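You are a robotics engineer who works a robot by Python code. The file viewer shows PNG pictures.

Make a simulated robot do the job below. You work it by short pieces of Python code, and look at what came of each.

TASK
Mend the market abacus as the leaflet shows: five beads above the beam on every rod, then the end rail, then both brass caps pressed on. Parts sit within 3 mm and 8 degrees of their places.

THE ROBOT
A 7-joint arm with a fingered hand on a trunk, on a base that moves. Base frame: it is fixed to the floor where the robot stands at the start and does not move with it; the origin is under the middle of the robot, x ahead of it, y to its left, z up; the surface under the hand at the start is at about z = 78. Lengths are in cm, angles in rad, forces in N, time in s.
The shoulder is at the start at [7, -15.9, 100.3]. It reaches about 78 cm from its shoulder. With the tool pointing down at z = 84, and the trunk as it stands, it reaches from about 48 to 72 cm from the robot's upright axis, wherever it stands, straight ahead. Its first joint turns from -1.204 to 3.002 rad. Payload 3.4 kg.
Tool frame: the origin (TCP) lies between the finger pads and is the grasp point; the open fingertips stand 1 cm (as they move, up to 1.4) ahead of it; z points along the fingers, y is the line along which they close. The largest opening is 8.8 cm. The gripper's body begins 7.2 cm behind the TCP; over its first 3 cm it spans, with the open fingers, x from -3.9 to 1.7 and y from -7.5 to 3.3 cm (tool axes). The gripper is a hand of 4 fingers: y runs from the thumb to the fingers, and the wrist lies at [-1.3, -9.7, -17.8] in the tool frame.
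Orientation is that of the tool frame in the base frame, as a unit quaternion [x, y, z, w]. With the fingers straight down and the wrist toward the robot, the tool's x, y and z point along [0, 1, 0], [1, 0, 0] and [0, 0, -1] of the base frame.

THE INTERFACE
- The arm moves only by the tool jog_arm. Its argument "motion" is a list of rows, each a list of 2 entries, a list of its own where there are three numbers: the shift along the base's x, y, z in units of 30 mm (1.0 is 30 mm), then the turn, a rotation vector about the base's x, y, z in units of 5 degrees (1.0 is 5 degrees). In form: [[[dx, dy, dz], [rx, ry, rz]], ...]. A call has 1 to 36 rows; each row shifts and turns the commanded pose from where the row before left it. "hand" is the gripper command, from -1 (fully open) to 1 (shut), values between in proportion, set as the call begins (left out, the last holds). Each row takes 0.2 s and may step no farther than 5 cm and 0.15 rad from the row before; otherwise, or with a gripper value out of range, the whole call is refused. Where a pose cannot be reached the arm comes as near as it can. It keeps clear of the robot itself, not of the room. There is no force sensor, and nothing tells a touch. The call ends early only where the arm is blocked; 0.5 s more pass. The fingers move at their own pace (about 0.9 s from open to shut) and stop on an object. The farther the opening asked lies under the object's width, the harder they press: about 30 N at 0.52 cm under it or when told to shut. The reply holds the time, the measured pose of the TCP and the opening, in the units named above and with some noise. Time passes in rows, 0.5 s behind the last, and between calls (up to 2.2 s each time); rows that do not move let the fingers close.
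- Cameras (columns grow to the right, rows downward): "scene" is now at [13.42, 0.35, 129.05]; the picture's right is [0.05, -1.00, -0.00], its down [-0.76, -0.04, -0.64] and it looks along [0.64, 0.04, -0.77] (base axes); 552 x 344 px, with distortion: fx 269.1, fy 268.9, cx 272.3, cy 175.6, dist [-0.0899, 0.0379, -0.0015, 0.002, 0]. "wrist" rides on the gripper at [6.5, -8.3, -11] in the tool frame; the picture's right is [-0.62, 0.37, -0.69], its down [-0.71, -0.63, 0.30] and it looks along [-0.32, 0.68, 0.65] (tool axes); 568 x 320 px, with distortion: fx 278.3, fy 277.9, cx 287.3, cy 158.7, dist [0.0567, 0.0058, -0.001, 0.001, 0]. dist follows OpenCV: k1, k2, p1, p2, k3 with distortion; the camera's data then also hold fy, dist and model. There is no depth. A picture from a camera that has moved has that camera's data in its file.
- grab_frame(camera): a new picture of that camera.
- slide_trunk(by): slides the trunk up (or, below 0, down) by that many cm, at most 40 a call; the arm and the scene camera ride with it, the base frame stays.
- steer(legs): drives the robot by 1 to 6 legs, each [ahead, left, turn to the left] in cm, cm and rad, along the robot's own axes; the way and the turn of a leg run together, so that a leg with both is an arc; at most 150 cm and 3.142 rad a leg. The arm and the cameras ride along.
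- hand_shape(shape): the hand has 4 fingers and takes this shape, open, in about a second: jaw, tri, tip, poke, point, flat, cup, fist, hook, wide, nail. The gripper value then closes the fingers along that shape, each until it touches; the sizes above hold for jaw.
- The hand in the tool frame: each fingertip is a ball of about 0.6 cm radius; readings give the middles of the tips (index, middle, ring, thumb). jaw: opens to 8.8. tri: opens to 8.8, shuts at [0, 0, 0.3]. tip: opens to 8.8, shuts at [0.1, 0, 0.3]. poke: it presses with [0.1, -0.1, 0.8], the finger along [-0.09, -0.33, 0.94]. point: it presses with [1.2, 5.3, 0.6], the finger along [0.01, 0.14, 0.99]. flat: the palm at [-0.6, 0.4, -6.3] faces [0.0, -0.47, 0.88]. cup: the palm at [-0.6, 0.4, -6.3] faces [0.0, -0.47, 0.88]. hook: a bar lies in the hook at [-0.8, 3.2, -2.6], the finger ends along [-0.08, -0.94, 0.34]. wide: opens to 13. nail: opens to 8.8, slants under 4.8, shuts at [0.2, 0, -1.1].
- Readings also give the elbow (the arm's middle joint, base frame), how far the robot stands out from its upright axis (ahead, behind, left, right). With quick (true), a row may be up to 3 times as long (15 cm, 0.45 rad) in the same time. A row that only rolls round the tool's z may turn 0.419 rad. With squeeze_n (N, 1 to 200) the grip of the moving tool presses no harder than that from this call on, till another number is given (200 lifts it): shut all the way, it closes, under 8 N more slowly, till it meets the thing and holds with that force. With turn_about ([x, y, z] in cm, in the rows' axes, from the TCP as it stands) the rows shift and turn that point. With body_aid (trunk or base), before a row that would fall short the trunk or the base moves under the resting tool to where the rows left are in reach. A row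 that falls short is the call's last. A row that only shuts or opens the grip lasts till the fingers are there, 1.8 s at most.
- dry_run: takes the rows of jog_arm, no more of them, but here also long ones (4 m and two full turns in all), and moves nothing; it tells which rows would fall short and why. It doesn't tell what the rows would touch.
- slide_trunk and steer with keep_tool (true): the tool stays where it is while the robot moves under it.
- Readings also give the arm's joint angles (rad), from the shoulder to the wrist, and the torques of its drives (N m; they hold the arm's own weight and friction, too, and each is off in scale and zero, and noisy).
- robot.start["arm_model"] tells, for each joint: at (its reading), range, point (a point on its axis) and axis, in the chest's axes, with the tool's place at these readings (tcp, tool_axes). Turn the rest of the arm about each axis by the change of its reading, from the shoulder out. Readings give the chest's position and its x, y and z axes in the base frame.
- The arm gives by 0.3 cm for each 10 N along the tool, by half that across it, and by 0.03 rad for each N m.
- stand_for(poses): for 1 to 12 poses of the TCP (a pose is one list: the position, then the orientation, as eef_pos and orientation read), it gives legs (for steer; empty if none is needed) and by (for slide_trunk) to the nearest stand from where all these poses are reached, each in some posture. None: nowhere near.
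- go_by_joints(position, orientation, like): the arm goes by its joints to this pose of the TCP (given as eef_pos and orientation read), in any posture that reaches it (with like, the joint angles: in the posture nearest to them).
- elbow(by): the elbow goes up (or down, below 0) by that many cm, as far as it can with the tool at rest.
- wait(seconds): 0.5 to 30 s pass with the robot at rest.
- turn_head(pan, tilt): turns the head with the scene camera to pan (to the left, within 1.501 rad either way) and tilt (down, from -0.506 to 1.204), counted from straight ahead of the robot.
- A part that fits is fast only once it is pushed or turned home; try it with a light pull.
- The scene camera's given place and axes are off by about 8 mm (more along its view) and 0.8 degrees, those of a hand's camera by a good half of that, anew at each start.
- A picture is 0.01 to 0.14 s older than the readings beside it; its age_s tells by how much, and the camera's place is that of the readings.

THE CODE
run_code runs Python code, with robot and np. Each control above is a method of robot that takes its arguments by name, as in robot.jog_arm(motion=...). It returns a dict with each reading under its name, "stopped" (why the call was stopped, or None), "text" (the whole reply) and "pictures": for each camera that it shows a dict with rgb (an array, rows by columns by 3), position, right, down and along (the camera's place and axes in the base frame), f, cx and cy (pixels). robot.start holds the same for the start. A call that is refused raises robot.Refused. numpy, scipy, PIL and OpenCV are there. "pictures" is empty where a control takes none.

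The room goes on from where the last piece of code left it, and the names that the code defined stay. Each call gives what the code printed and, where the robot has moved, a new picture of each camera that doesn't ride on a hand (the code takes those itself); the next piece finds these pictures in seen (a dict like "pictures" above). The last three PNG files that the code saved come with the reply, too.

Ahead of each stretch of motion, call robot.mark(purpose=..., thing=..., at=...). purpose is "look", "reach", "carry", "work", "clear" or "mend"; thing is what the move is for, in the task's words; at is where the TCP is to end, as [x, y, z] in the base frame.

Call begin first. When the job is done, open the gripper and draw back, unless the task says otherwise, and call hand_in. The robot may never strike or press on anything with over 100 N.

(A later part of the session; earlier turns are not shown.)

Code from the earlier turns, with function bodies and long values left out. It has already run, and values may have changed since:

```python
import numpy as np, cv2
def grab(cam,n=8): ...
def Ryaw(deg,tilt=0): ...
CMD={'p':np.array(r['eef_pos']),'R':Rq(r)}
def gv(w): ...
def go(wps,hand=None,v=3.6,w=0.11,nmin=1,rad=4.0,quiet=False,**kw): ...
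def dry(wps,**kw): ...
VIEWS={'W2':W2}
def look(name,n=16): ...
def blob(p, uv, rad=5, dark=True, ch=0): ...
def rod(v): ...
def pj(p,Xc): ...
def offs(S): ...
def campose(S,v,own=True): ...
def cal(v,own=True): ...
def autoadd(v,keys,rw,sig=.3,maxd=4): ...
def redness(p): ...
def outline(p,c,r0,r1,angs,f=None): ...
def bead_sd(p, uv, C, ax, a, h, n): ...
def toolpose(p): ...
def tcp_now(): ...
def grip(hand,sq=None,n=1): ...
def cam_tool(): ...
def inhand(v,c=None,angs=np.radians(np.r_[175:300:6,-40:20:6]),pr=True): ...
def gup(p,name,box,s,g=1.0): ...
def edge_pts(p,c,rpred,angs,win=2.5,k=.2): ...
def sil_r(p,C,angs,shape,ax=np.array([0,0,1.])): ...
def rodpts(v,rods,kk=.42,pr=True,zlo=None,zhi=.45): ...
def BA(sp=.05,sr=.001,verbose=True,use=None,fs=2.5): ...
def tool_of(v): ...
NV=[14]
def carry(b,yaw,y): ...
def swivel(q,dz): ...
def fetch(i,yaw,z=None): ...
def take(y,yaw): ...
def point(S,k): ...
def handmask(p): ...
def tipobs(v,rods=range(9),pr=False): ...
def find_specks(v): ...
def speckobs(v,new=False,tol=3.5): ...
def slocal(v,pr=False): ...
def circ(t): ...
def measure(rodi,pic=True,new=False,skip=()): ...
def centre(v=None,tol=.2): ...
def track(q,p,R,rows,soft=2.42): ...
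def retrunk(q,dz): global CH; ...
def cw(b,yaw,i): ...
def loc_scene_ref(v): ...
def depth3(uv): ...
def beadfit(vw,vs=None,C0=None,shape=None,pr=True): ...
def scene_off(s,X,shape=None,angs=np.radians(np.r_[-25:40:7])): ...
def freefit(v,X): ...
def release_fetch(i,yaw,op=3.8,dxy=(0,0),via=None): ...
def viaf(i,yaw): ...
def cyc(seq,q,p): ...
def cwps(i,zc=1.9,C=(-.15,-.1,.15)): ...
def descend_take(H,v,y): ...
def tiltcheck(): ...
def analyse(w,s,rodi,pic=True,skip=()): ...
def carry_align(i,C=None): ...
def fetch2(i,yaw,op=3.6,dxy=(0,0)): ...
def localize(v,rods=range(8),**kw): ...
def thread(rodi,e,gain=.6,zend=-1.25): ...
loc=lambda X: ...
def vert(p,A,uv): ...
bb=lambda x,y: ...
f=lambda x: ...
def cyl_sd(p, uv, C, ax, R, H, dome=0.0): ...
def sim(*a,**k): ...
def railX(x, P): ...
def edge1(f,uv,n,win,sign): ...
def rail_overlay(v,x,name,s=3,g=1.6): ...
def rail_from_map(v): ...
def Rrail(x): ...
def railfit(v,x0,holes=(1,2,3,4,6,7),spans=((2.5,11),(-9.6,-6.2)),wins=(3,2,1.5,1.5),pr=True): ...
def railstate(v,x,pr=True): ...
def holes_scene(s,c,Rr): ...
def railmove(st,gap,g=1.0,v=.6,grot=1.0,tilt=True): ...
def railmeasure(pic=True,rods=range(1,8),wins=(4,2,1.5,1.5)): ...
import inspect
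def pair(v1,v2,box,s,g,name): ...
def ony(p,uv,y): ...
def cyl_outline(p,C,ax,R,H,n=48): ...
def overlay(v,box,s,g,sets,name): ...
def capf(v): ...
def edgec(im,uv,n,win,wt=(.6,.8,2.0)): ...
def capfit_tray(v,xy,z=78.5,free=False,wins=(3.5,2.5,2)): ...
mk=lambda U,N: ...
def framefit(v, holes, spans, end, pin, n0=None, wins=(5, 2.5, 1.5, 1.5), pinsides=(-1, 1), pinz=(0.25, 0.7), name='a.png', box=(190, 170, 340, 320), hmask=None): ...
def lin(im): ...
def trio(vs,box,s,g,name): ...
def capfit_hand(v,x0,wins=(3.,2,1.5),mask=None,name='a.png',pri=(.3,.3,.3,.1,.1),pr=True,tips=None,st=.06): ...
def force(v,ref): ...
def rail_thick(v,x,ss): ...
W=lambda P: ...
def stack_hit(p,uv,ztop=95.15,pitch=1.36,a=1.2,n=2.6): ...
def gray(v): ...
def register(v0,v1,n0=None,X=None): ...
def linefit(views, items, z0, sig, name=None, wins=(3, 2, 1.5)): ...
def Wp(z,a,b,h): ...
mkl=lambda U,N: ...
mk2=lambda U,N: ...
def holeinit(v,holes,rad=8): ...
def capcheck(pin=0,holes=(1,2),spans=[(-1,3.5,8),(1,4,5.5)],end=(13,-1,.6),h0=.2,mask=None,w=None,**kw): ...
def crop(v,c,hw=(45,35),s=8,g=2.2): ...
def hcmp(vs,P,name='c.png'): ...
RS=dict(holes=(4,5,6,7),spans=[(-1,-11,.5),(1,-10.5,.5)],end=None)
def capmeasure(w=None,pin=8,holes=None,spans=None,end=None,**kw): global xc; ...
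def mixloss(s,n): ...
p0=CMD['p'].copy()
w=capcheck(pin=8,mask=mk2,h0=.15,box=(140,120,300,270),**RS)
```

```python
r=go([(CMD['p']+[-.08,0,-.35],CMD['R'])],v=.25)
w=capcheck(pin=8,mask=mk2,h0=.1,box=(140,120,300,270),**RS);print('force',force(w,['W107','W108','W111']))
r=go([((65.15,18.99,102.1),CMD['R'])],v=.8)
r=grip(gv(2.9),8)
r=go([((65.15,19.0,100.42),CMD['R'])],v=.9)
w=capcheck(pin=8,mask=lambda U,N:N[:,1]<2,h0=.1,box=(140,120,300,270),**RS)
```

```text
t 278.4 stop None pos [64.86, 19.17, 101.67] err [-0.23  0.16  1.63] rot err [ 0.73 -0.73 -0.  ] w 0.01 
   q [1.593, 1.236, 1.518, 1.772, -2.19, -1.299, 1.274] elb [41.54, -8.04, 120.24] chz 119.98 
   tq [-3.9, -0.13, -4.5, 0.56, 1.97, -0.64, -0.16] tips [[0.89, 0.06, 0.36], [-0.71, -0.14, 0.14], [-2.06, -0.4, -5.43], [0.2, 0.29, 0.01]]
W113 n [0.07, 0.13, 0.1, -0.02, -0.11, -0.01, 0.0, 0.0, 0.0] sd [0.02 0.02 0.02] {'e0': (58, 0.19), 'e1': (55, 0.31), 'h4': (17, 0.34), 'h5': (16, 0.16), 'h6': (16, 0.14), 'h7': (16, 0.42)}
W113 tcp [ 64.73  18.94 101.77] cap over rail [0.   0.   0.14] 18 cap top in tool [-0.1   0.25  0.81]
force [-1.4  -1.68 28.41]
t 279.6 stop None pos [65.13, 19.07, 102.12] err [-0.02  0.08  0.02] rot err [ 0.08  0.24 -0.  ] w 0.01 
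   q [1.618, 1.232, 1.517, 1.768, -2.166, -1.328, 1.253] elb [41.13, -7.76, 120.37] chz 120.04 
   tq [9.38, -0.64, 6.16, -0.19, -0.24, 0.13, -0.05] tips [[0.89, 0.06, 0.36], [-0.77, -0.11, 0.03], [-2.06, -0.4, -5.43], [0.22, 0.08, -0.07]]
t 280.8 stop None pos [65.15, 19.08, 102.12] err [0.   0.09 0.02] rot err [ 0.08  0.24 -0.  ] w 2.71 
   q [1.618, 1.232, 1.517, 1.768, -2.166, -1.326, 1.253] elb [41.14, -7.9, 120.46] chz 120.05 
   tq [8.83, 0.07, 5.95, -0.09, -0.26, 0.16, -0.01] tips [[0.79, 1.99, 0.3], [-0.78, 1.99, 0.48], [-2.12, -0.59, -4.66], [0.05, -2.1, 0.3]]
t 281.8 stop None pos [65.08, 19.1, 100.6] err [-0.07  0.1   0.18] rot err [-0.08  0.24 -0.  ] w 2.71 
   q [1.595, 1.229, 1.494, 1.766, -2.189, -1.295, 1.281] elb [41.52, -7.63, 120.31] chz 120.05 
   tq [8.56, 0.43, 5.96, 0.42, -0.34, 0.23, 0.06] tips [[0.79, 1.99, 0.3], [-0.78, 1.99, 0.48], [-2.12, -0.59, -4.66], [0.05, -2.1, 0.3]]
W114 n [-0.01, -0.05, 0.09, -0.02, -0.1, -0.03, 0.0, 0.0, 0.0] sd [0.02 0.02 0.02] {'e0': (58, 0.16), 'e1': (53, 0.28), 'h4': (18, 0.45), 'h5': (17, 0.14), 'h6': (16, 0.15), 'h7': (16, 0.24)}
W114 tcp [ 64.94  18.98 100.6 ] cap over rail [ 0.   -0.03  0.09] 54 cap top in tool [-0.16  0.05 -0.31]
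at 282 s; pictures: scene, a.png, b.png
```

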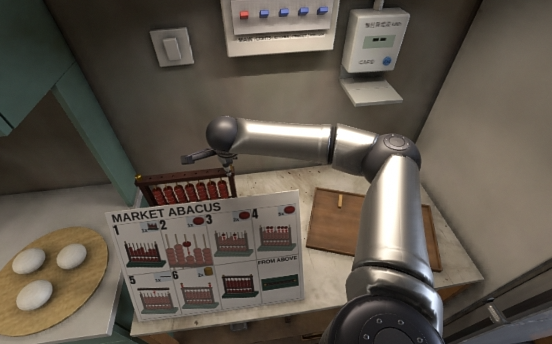

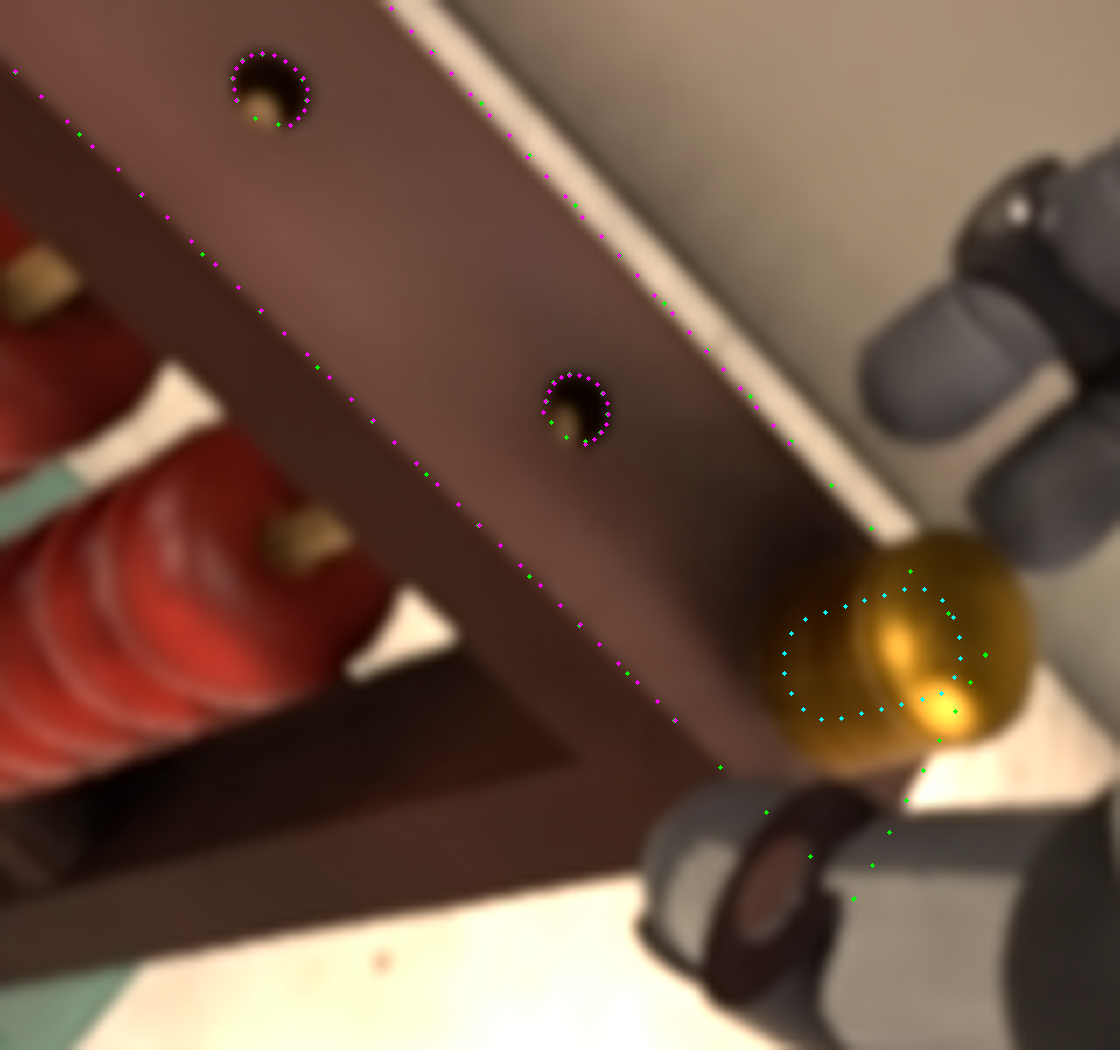

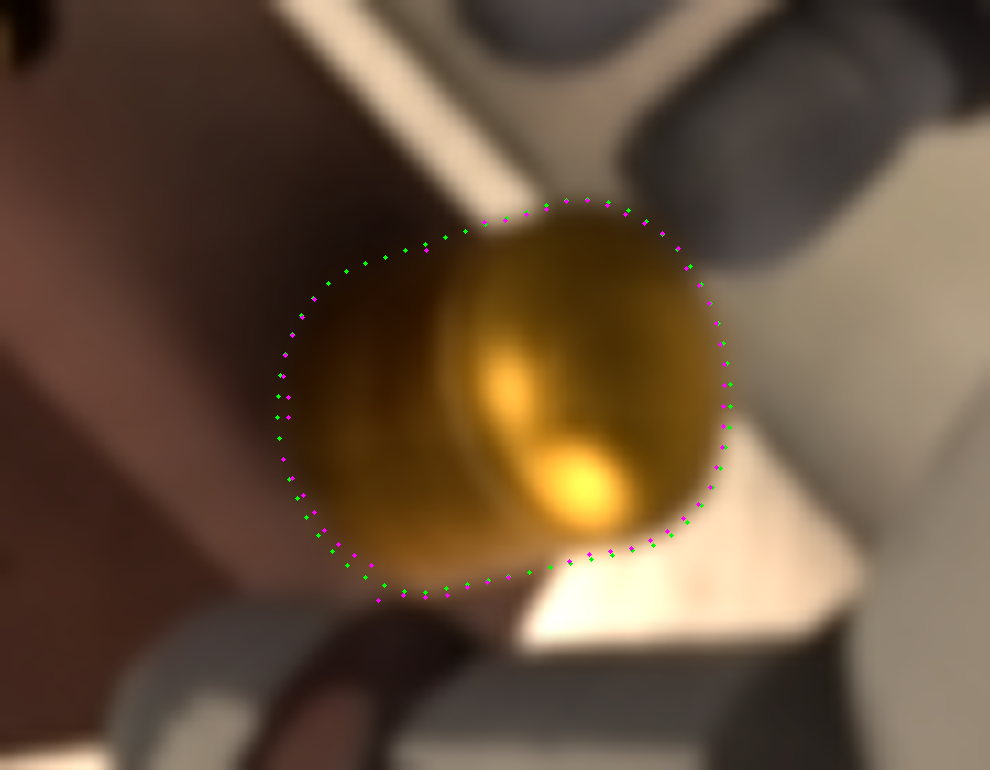

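```python
robot.mark(purpose='work',thing='brass cap',at=[65.08,19.0,101.05])
r=grip(1,4);NV[0]+=1;w0='W%d'%NV[0];look(w0,32)
r=go([(CMD['p']+[0,-.05,.65],CMD['R'])],v=.22)
w=capcheck(pin=8,mask=mk,h0=.1,box=(140,120,300,270),**RS);print('force',force(w,['W107','W108','W111','W114']))
pair(w0,w,(190,165,320,255),6,1.8,'c.png')
```

```text
t 283.3 stop None pos [65.13, 19.1, 100.57] err [-0.02  0.1   0.15] rot err [ 0.08  0.24 -0.  ] w 0.89 
   q [1.595, 1.229, 1.494, 1.766, -2.189, -1.295, 1.281] elb [41.52, -7.63, 120.31] chz 119.92 
   tq [8.78, -0.64, 5.92, 0.5, -0.16, 0.1, 0.0] tips [[0.81, 0.63, 0.34], [-0.78, 1.18, 0.33], [-2.12, -0.59, -4.66], [0.02, -1.3, 0.25]]
t 284.5 stop None pos [65.02, 19.06, 100.99] err [-0.13  0.11 -0.08] rot err [0.08 0.24 0.16] w 0.78 
   q [1.606, 1.232, 1.496, 1.772, -2.182, -1.302, 1.276] elb [41.36, -8.17, 120.18] chz 119.91 
   tq [11.21, 1.14, 7.61, -0.14, -0.66, -0.09, -0.02] tips [[0.76, 0.65, 0.4], [-0.72, 1.11, 0.32], [-2.15, -0.48, -5.17], [-0.03, -1.14, 0.33]]
W116 n [0.03, -0.05, 0.08, -0.05, -0.1, 0.01, 0.0, 0.0, 0.0] sd [0.02 0.02 0.02] {'e0': (51, 0.2), 'e1': (54, 0.29), 'h4': (17, 0.38), 'h5': (17, 0.18), 'h6': (17, 0.24), 'h7': (16, 0.49)}
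W116 tcp [ 64.98  18.94 100.94] cap over rail [-0.02 -0.05  0.12] 28 cap top in tool [-0.14  0.    0.  ]
force [ 0.81  2.1  -4.94]
at 285 s; pictures: scene, a.png, b.png, c.png
```

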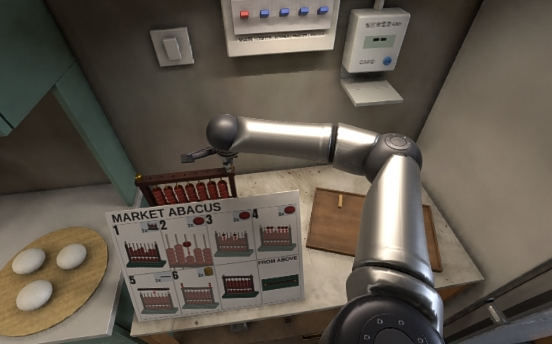

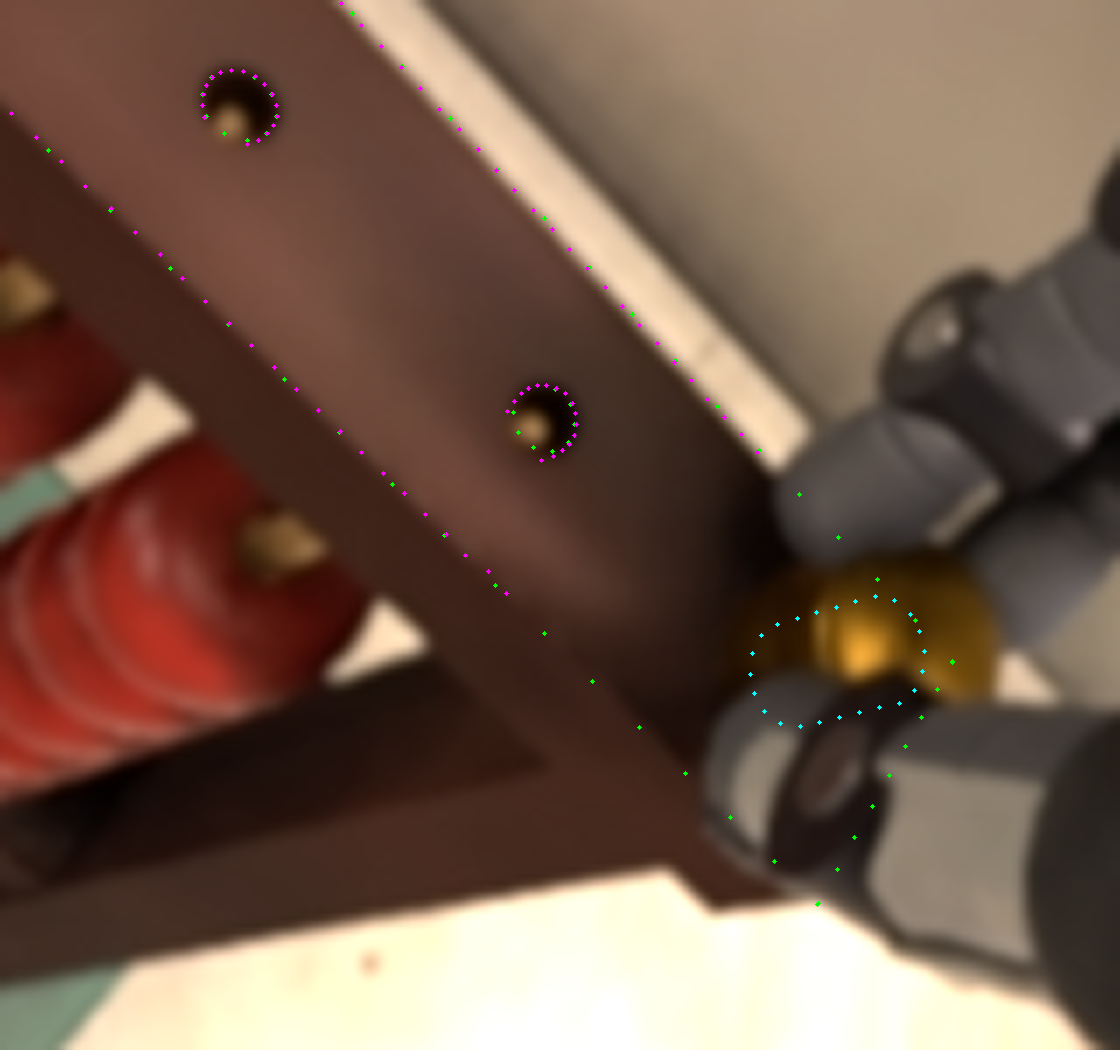

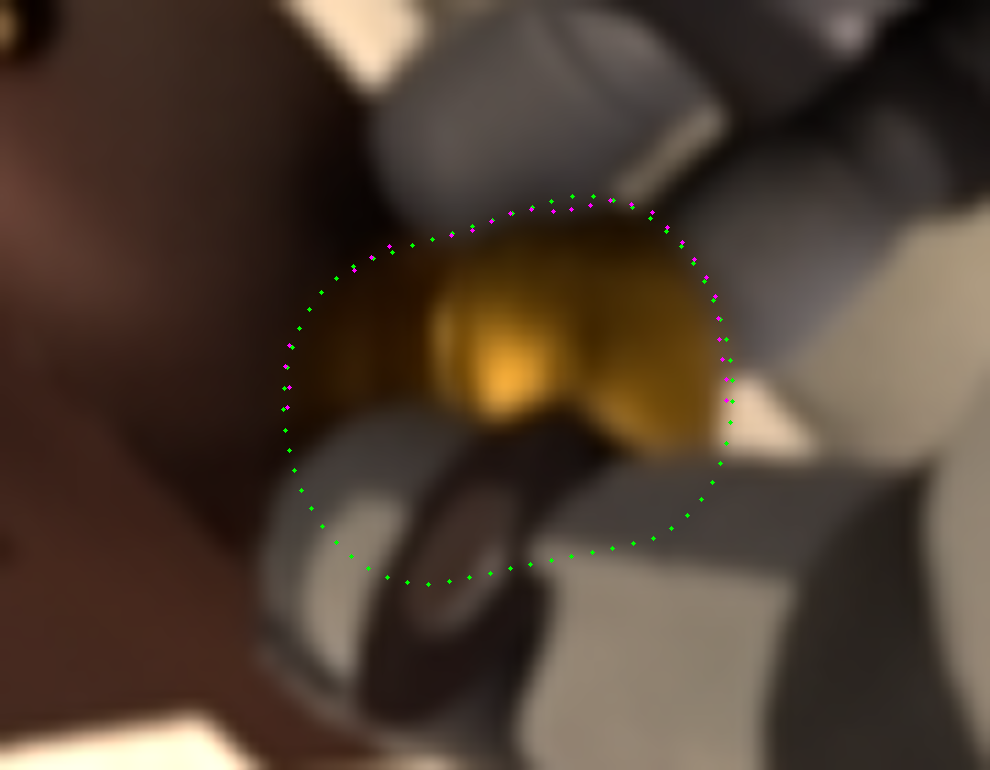

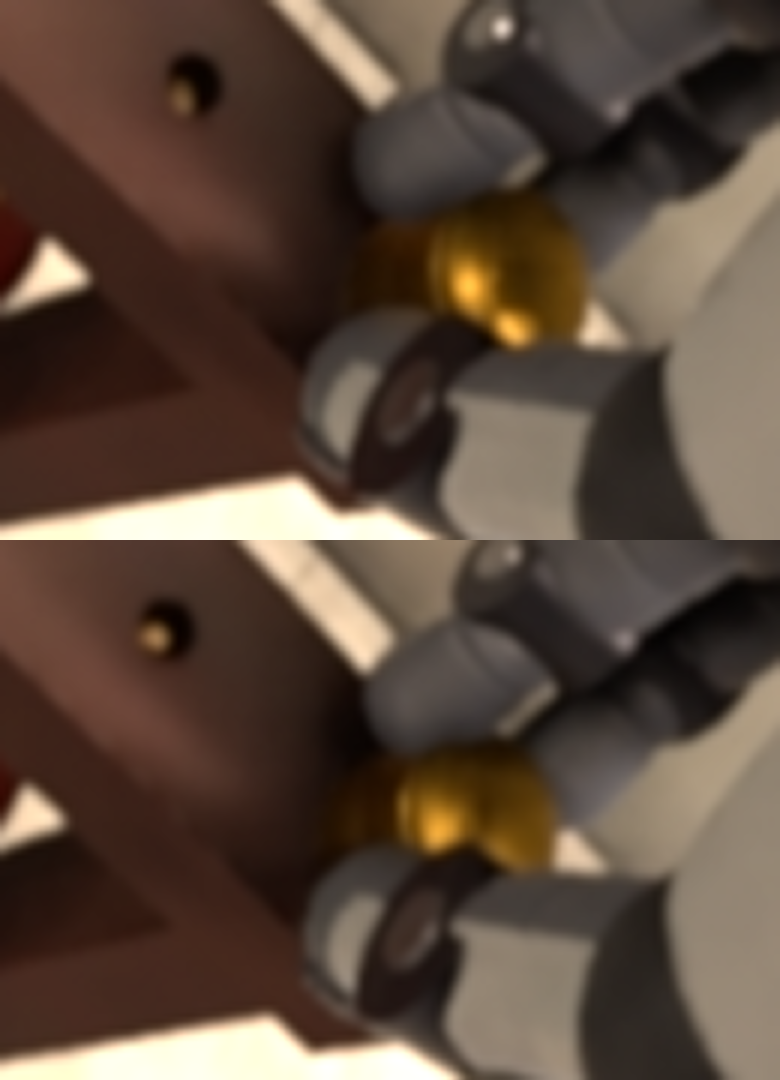

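```python
robot.mark(purpose='clear',thing='brass cap',at=[63,3,111])
wp=[((65.15,18.95,106),Ryaw(0)),((63,3,111),Ryaw(0))]
sim(np.array(r['joint angles']),[wp]);print(dry(wp,v=3.0))
r=go(wp,hand=-1,squeeze_n=8,v=3.0,rad=3)
VIEWS['S117']=grab('scene',48);look('W117',16)
gup(VIEWS['S117'],'a.png',(120,150,250,215),8,1.6);gup(VIEWS['S117'],'b.png',(0,0,552,344),2,1.2);gup(VIEWS['W117'],'c.png',(0,0,568,320),2,1.4)
```

```text
-> [ 63.   3. 111.] 0 q [ 1.8   1.69  1.64  1.91 -1.98 -1.42  0.83] elb [ 32.98 -17.67 120.26] clr [15.51 10.08  7.87  7.32  9.72] lim 0.58 err 0.00 dq 0.09
(9, 'every row is in reach\nfingertips at the last pose, as now bent (base frame): [[63.6, 3.7, 110.7], [64.0, 2.3, 110.7], [62.4, 0.9, 116.3], [61.7, 3.0, 110.8]]')
t 287.2 stop None pos [62.75, 2.9, 111.04] err [-0.25 -0.1   0.04] rot err [0.   0.16 0.  ] w 7.94 
   q [1.785, 1.698, 1.651, 1.916, -1.977, -1.422, 0.833] elb [32.57, -17.64, 120.53] chz 120.55 
   tq [4.26, -2.56, 5.79, -0.01, -0.17, 0.27, 0.0] tips [[0.78, 4.93, 0.17], [-0.73, 5.07, 0.24], [-2.08, -0.66, -4.71], [0.06, -5.01, 0.12]]
at 290 s; pictures: scene, a.png, b.png, c.png
```

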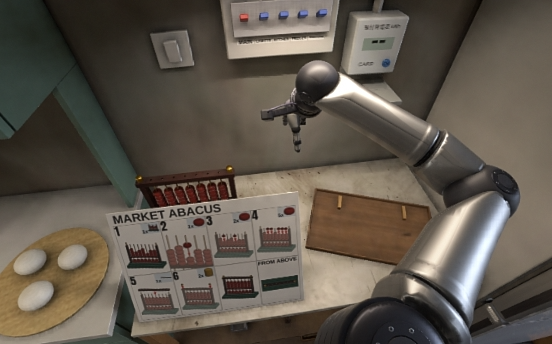

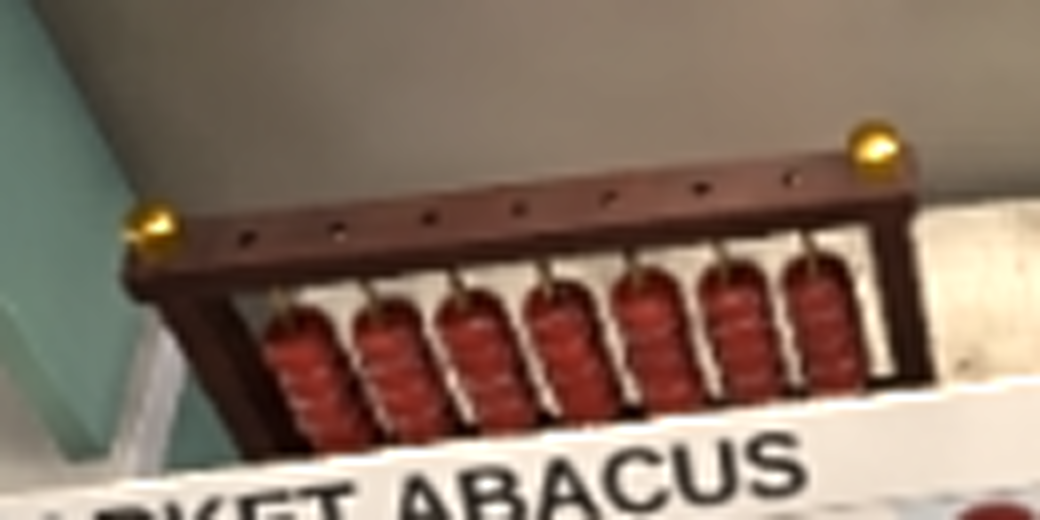

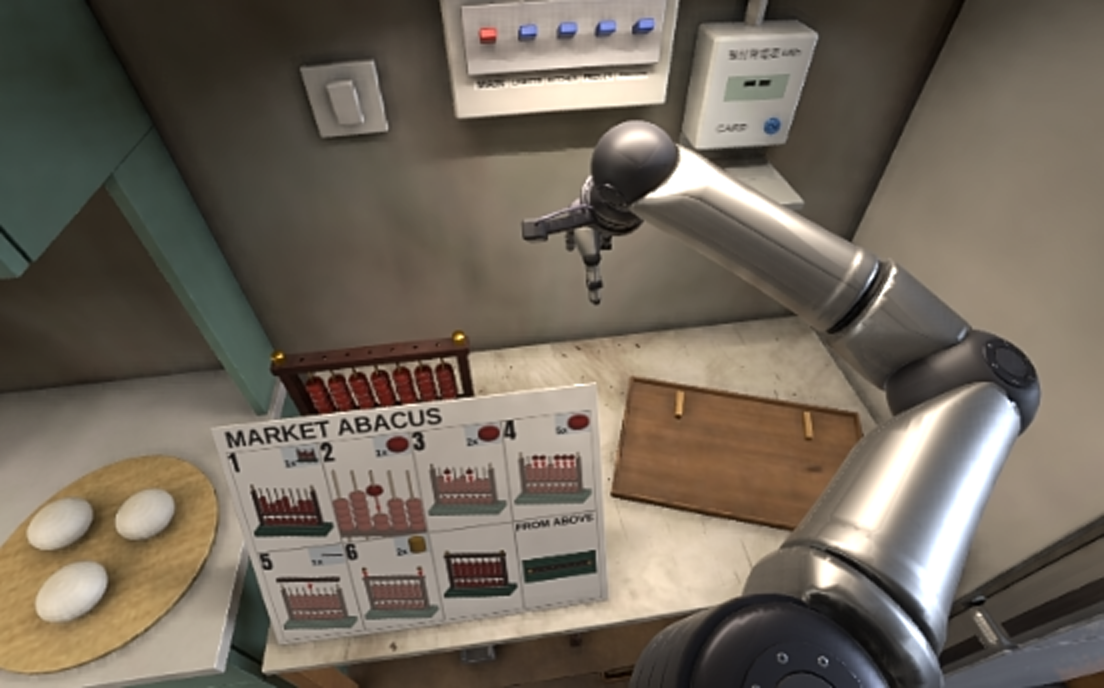

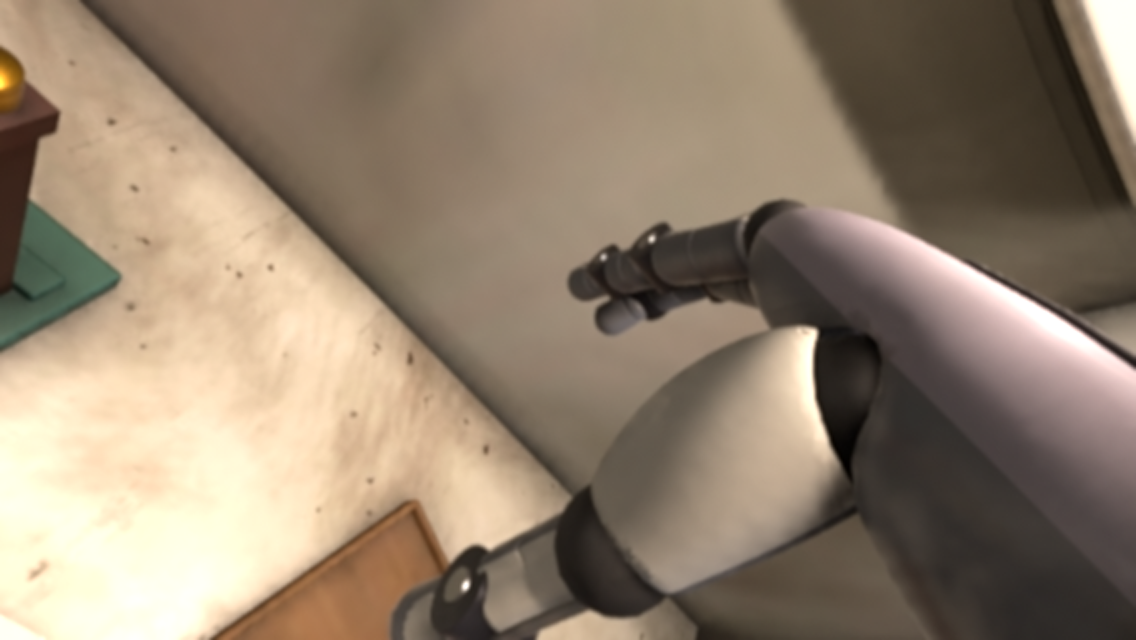

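Request:
hand_in()

```text
Handed in.
```

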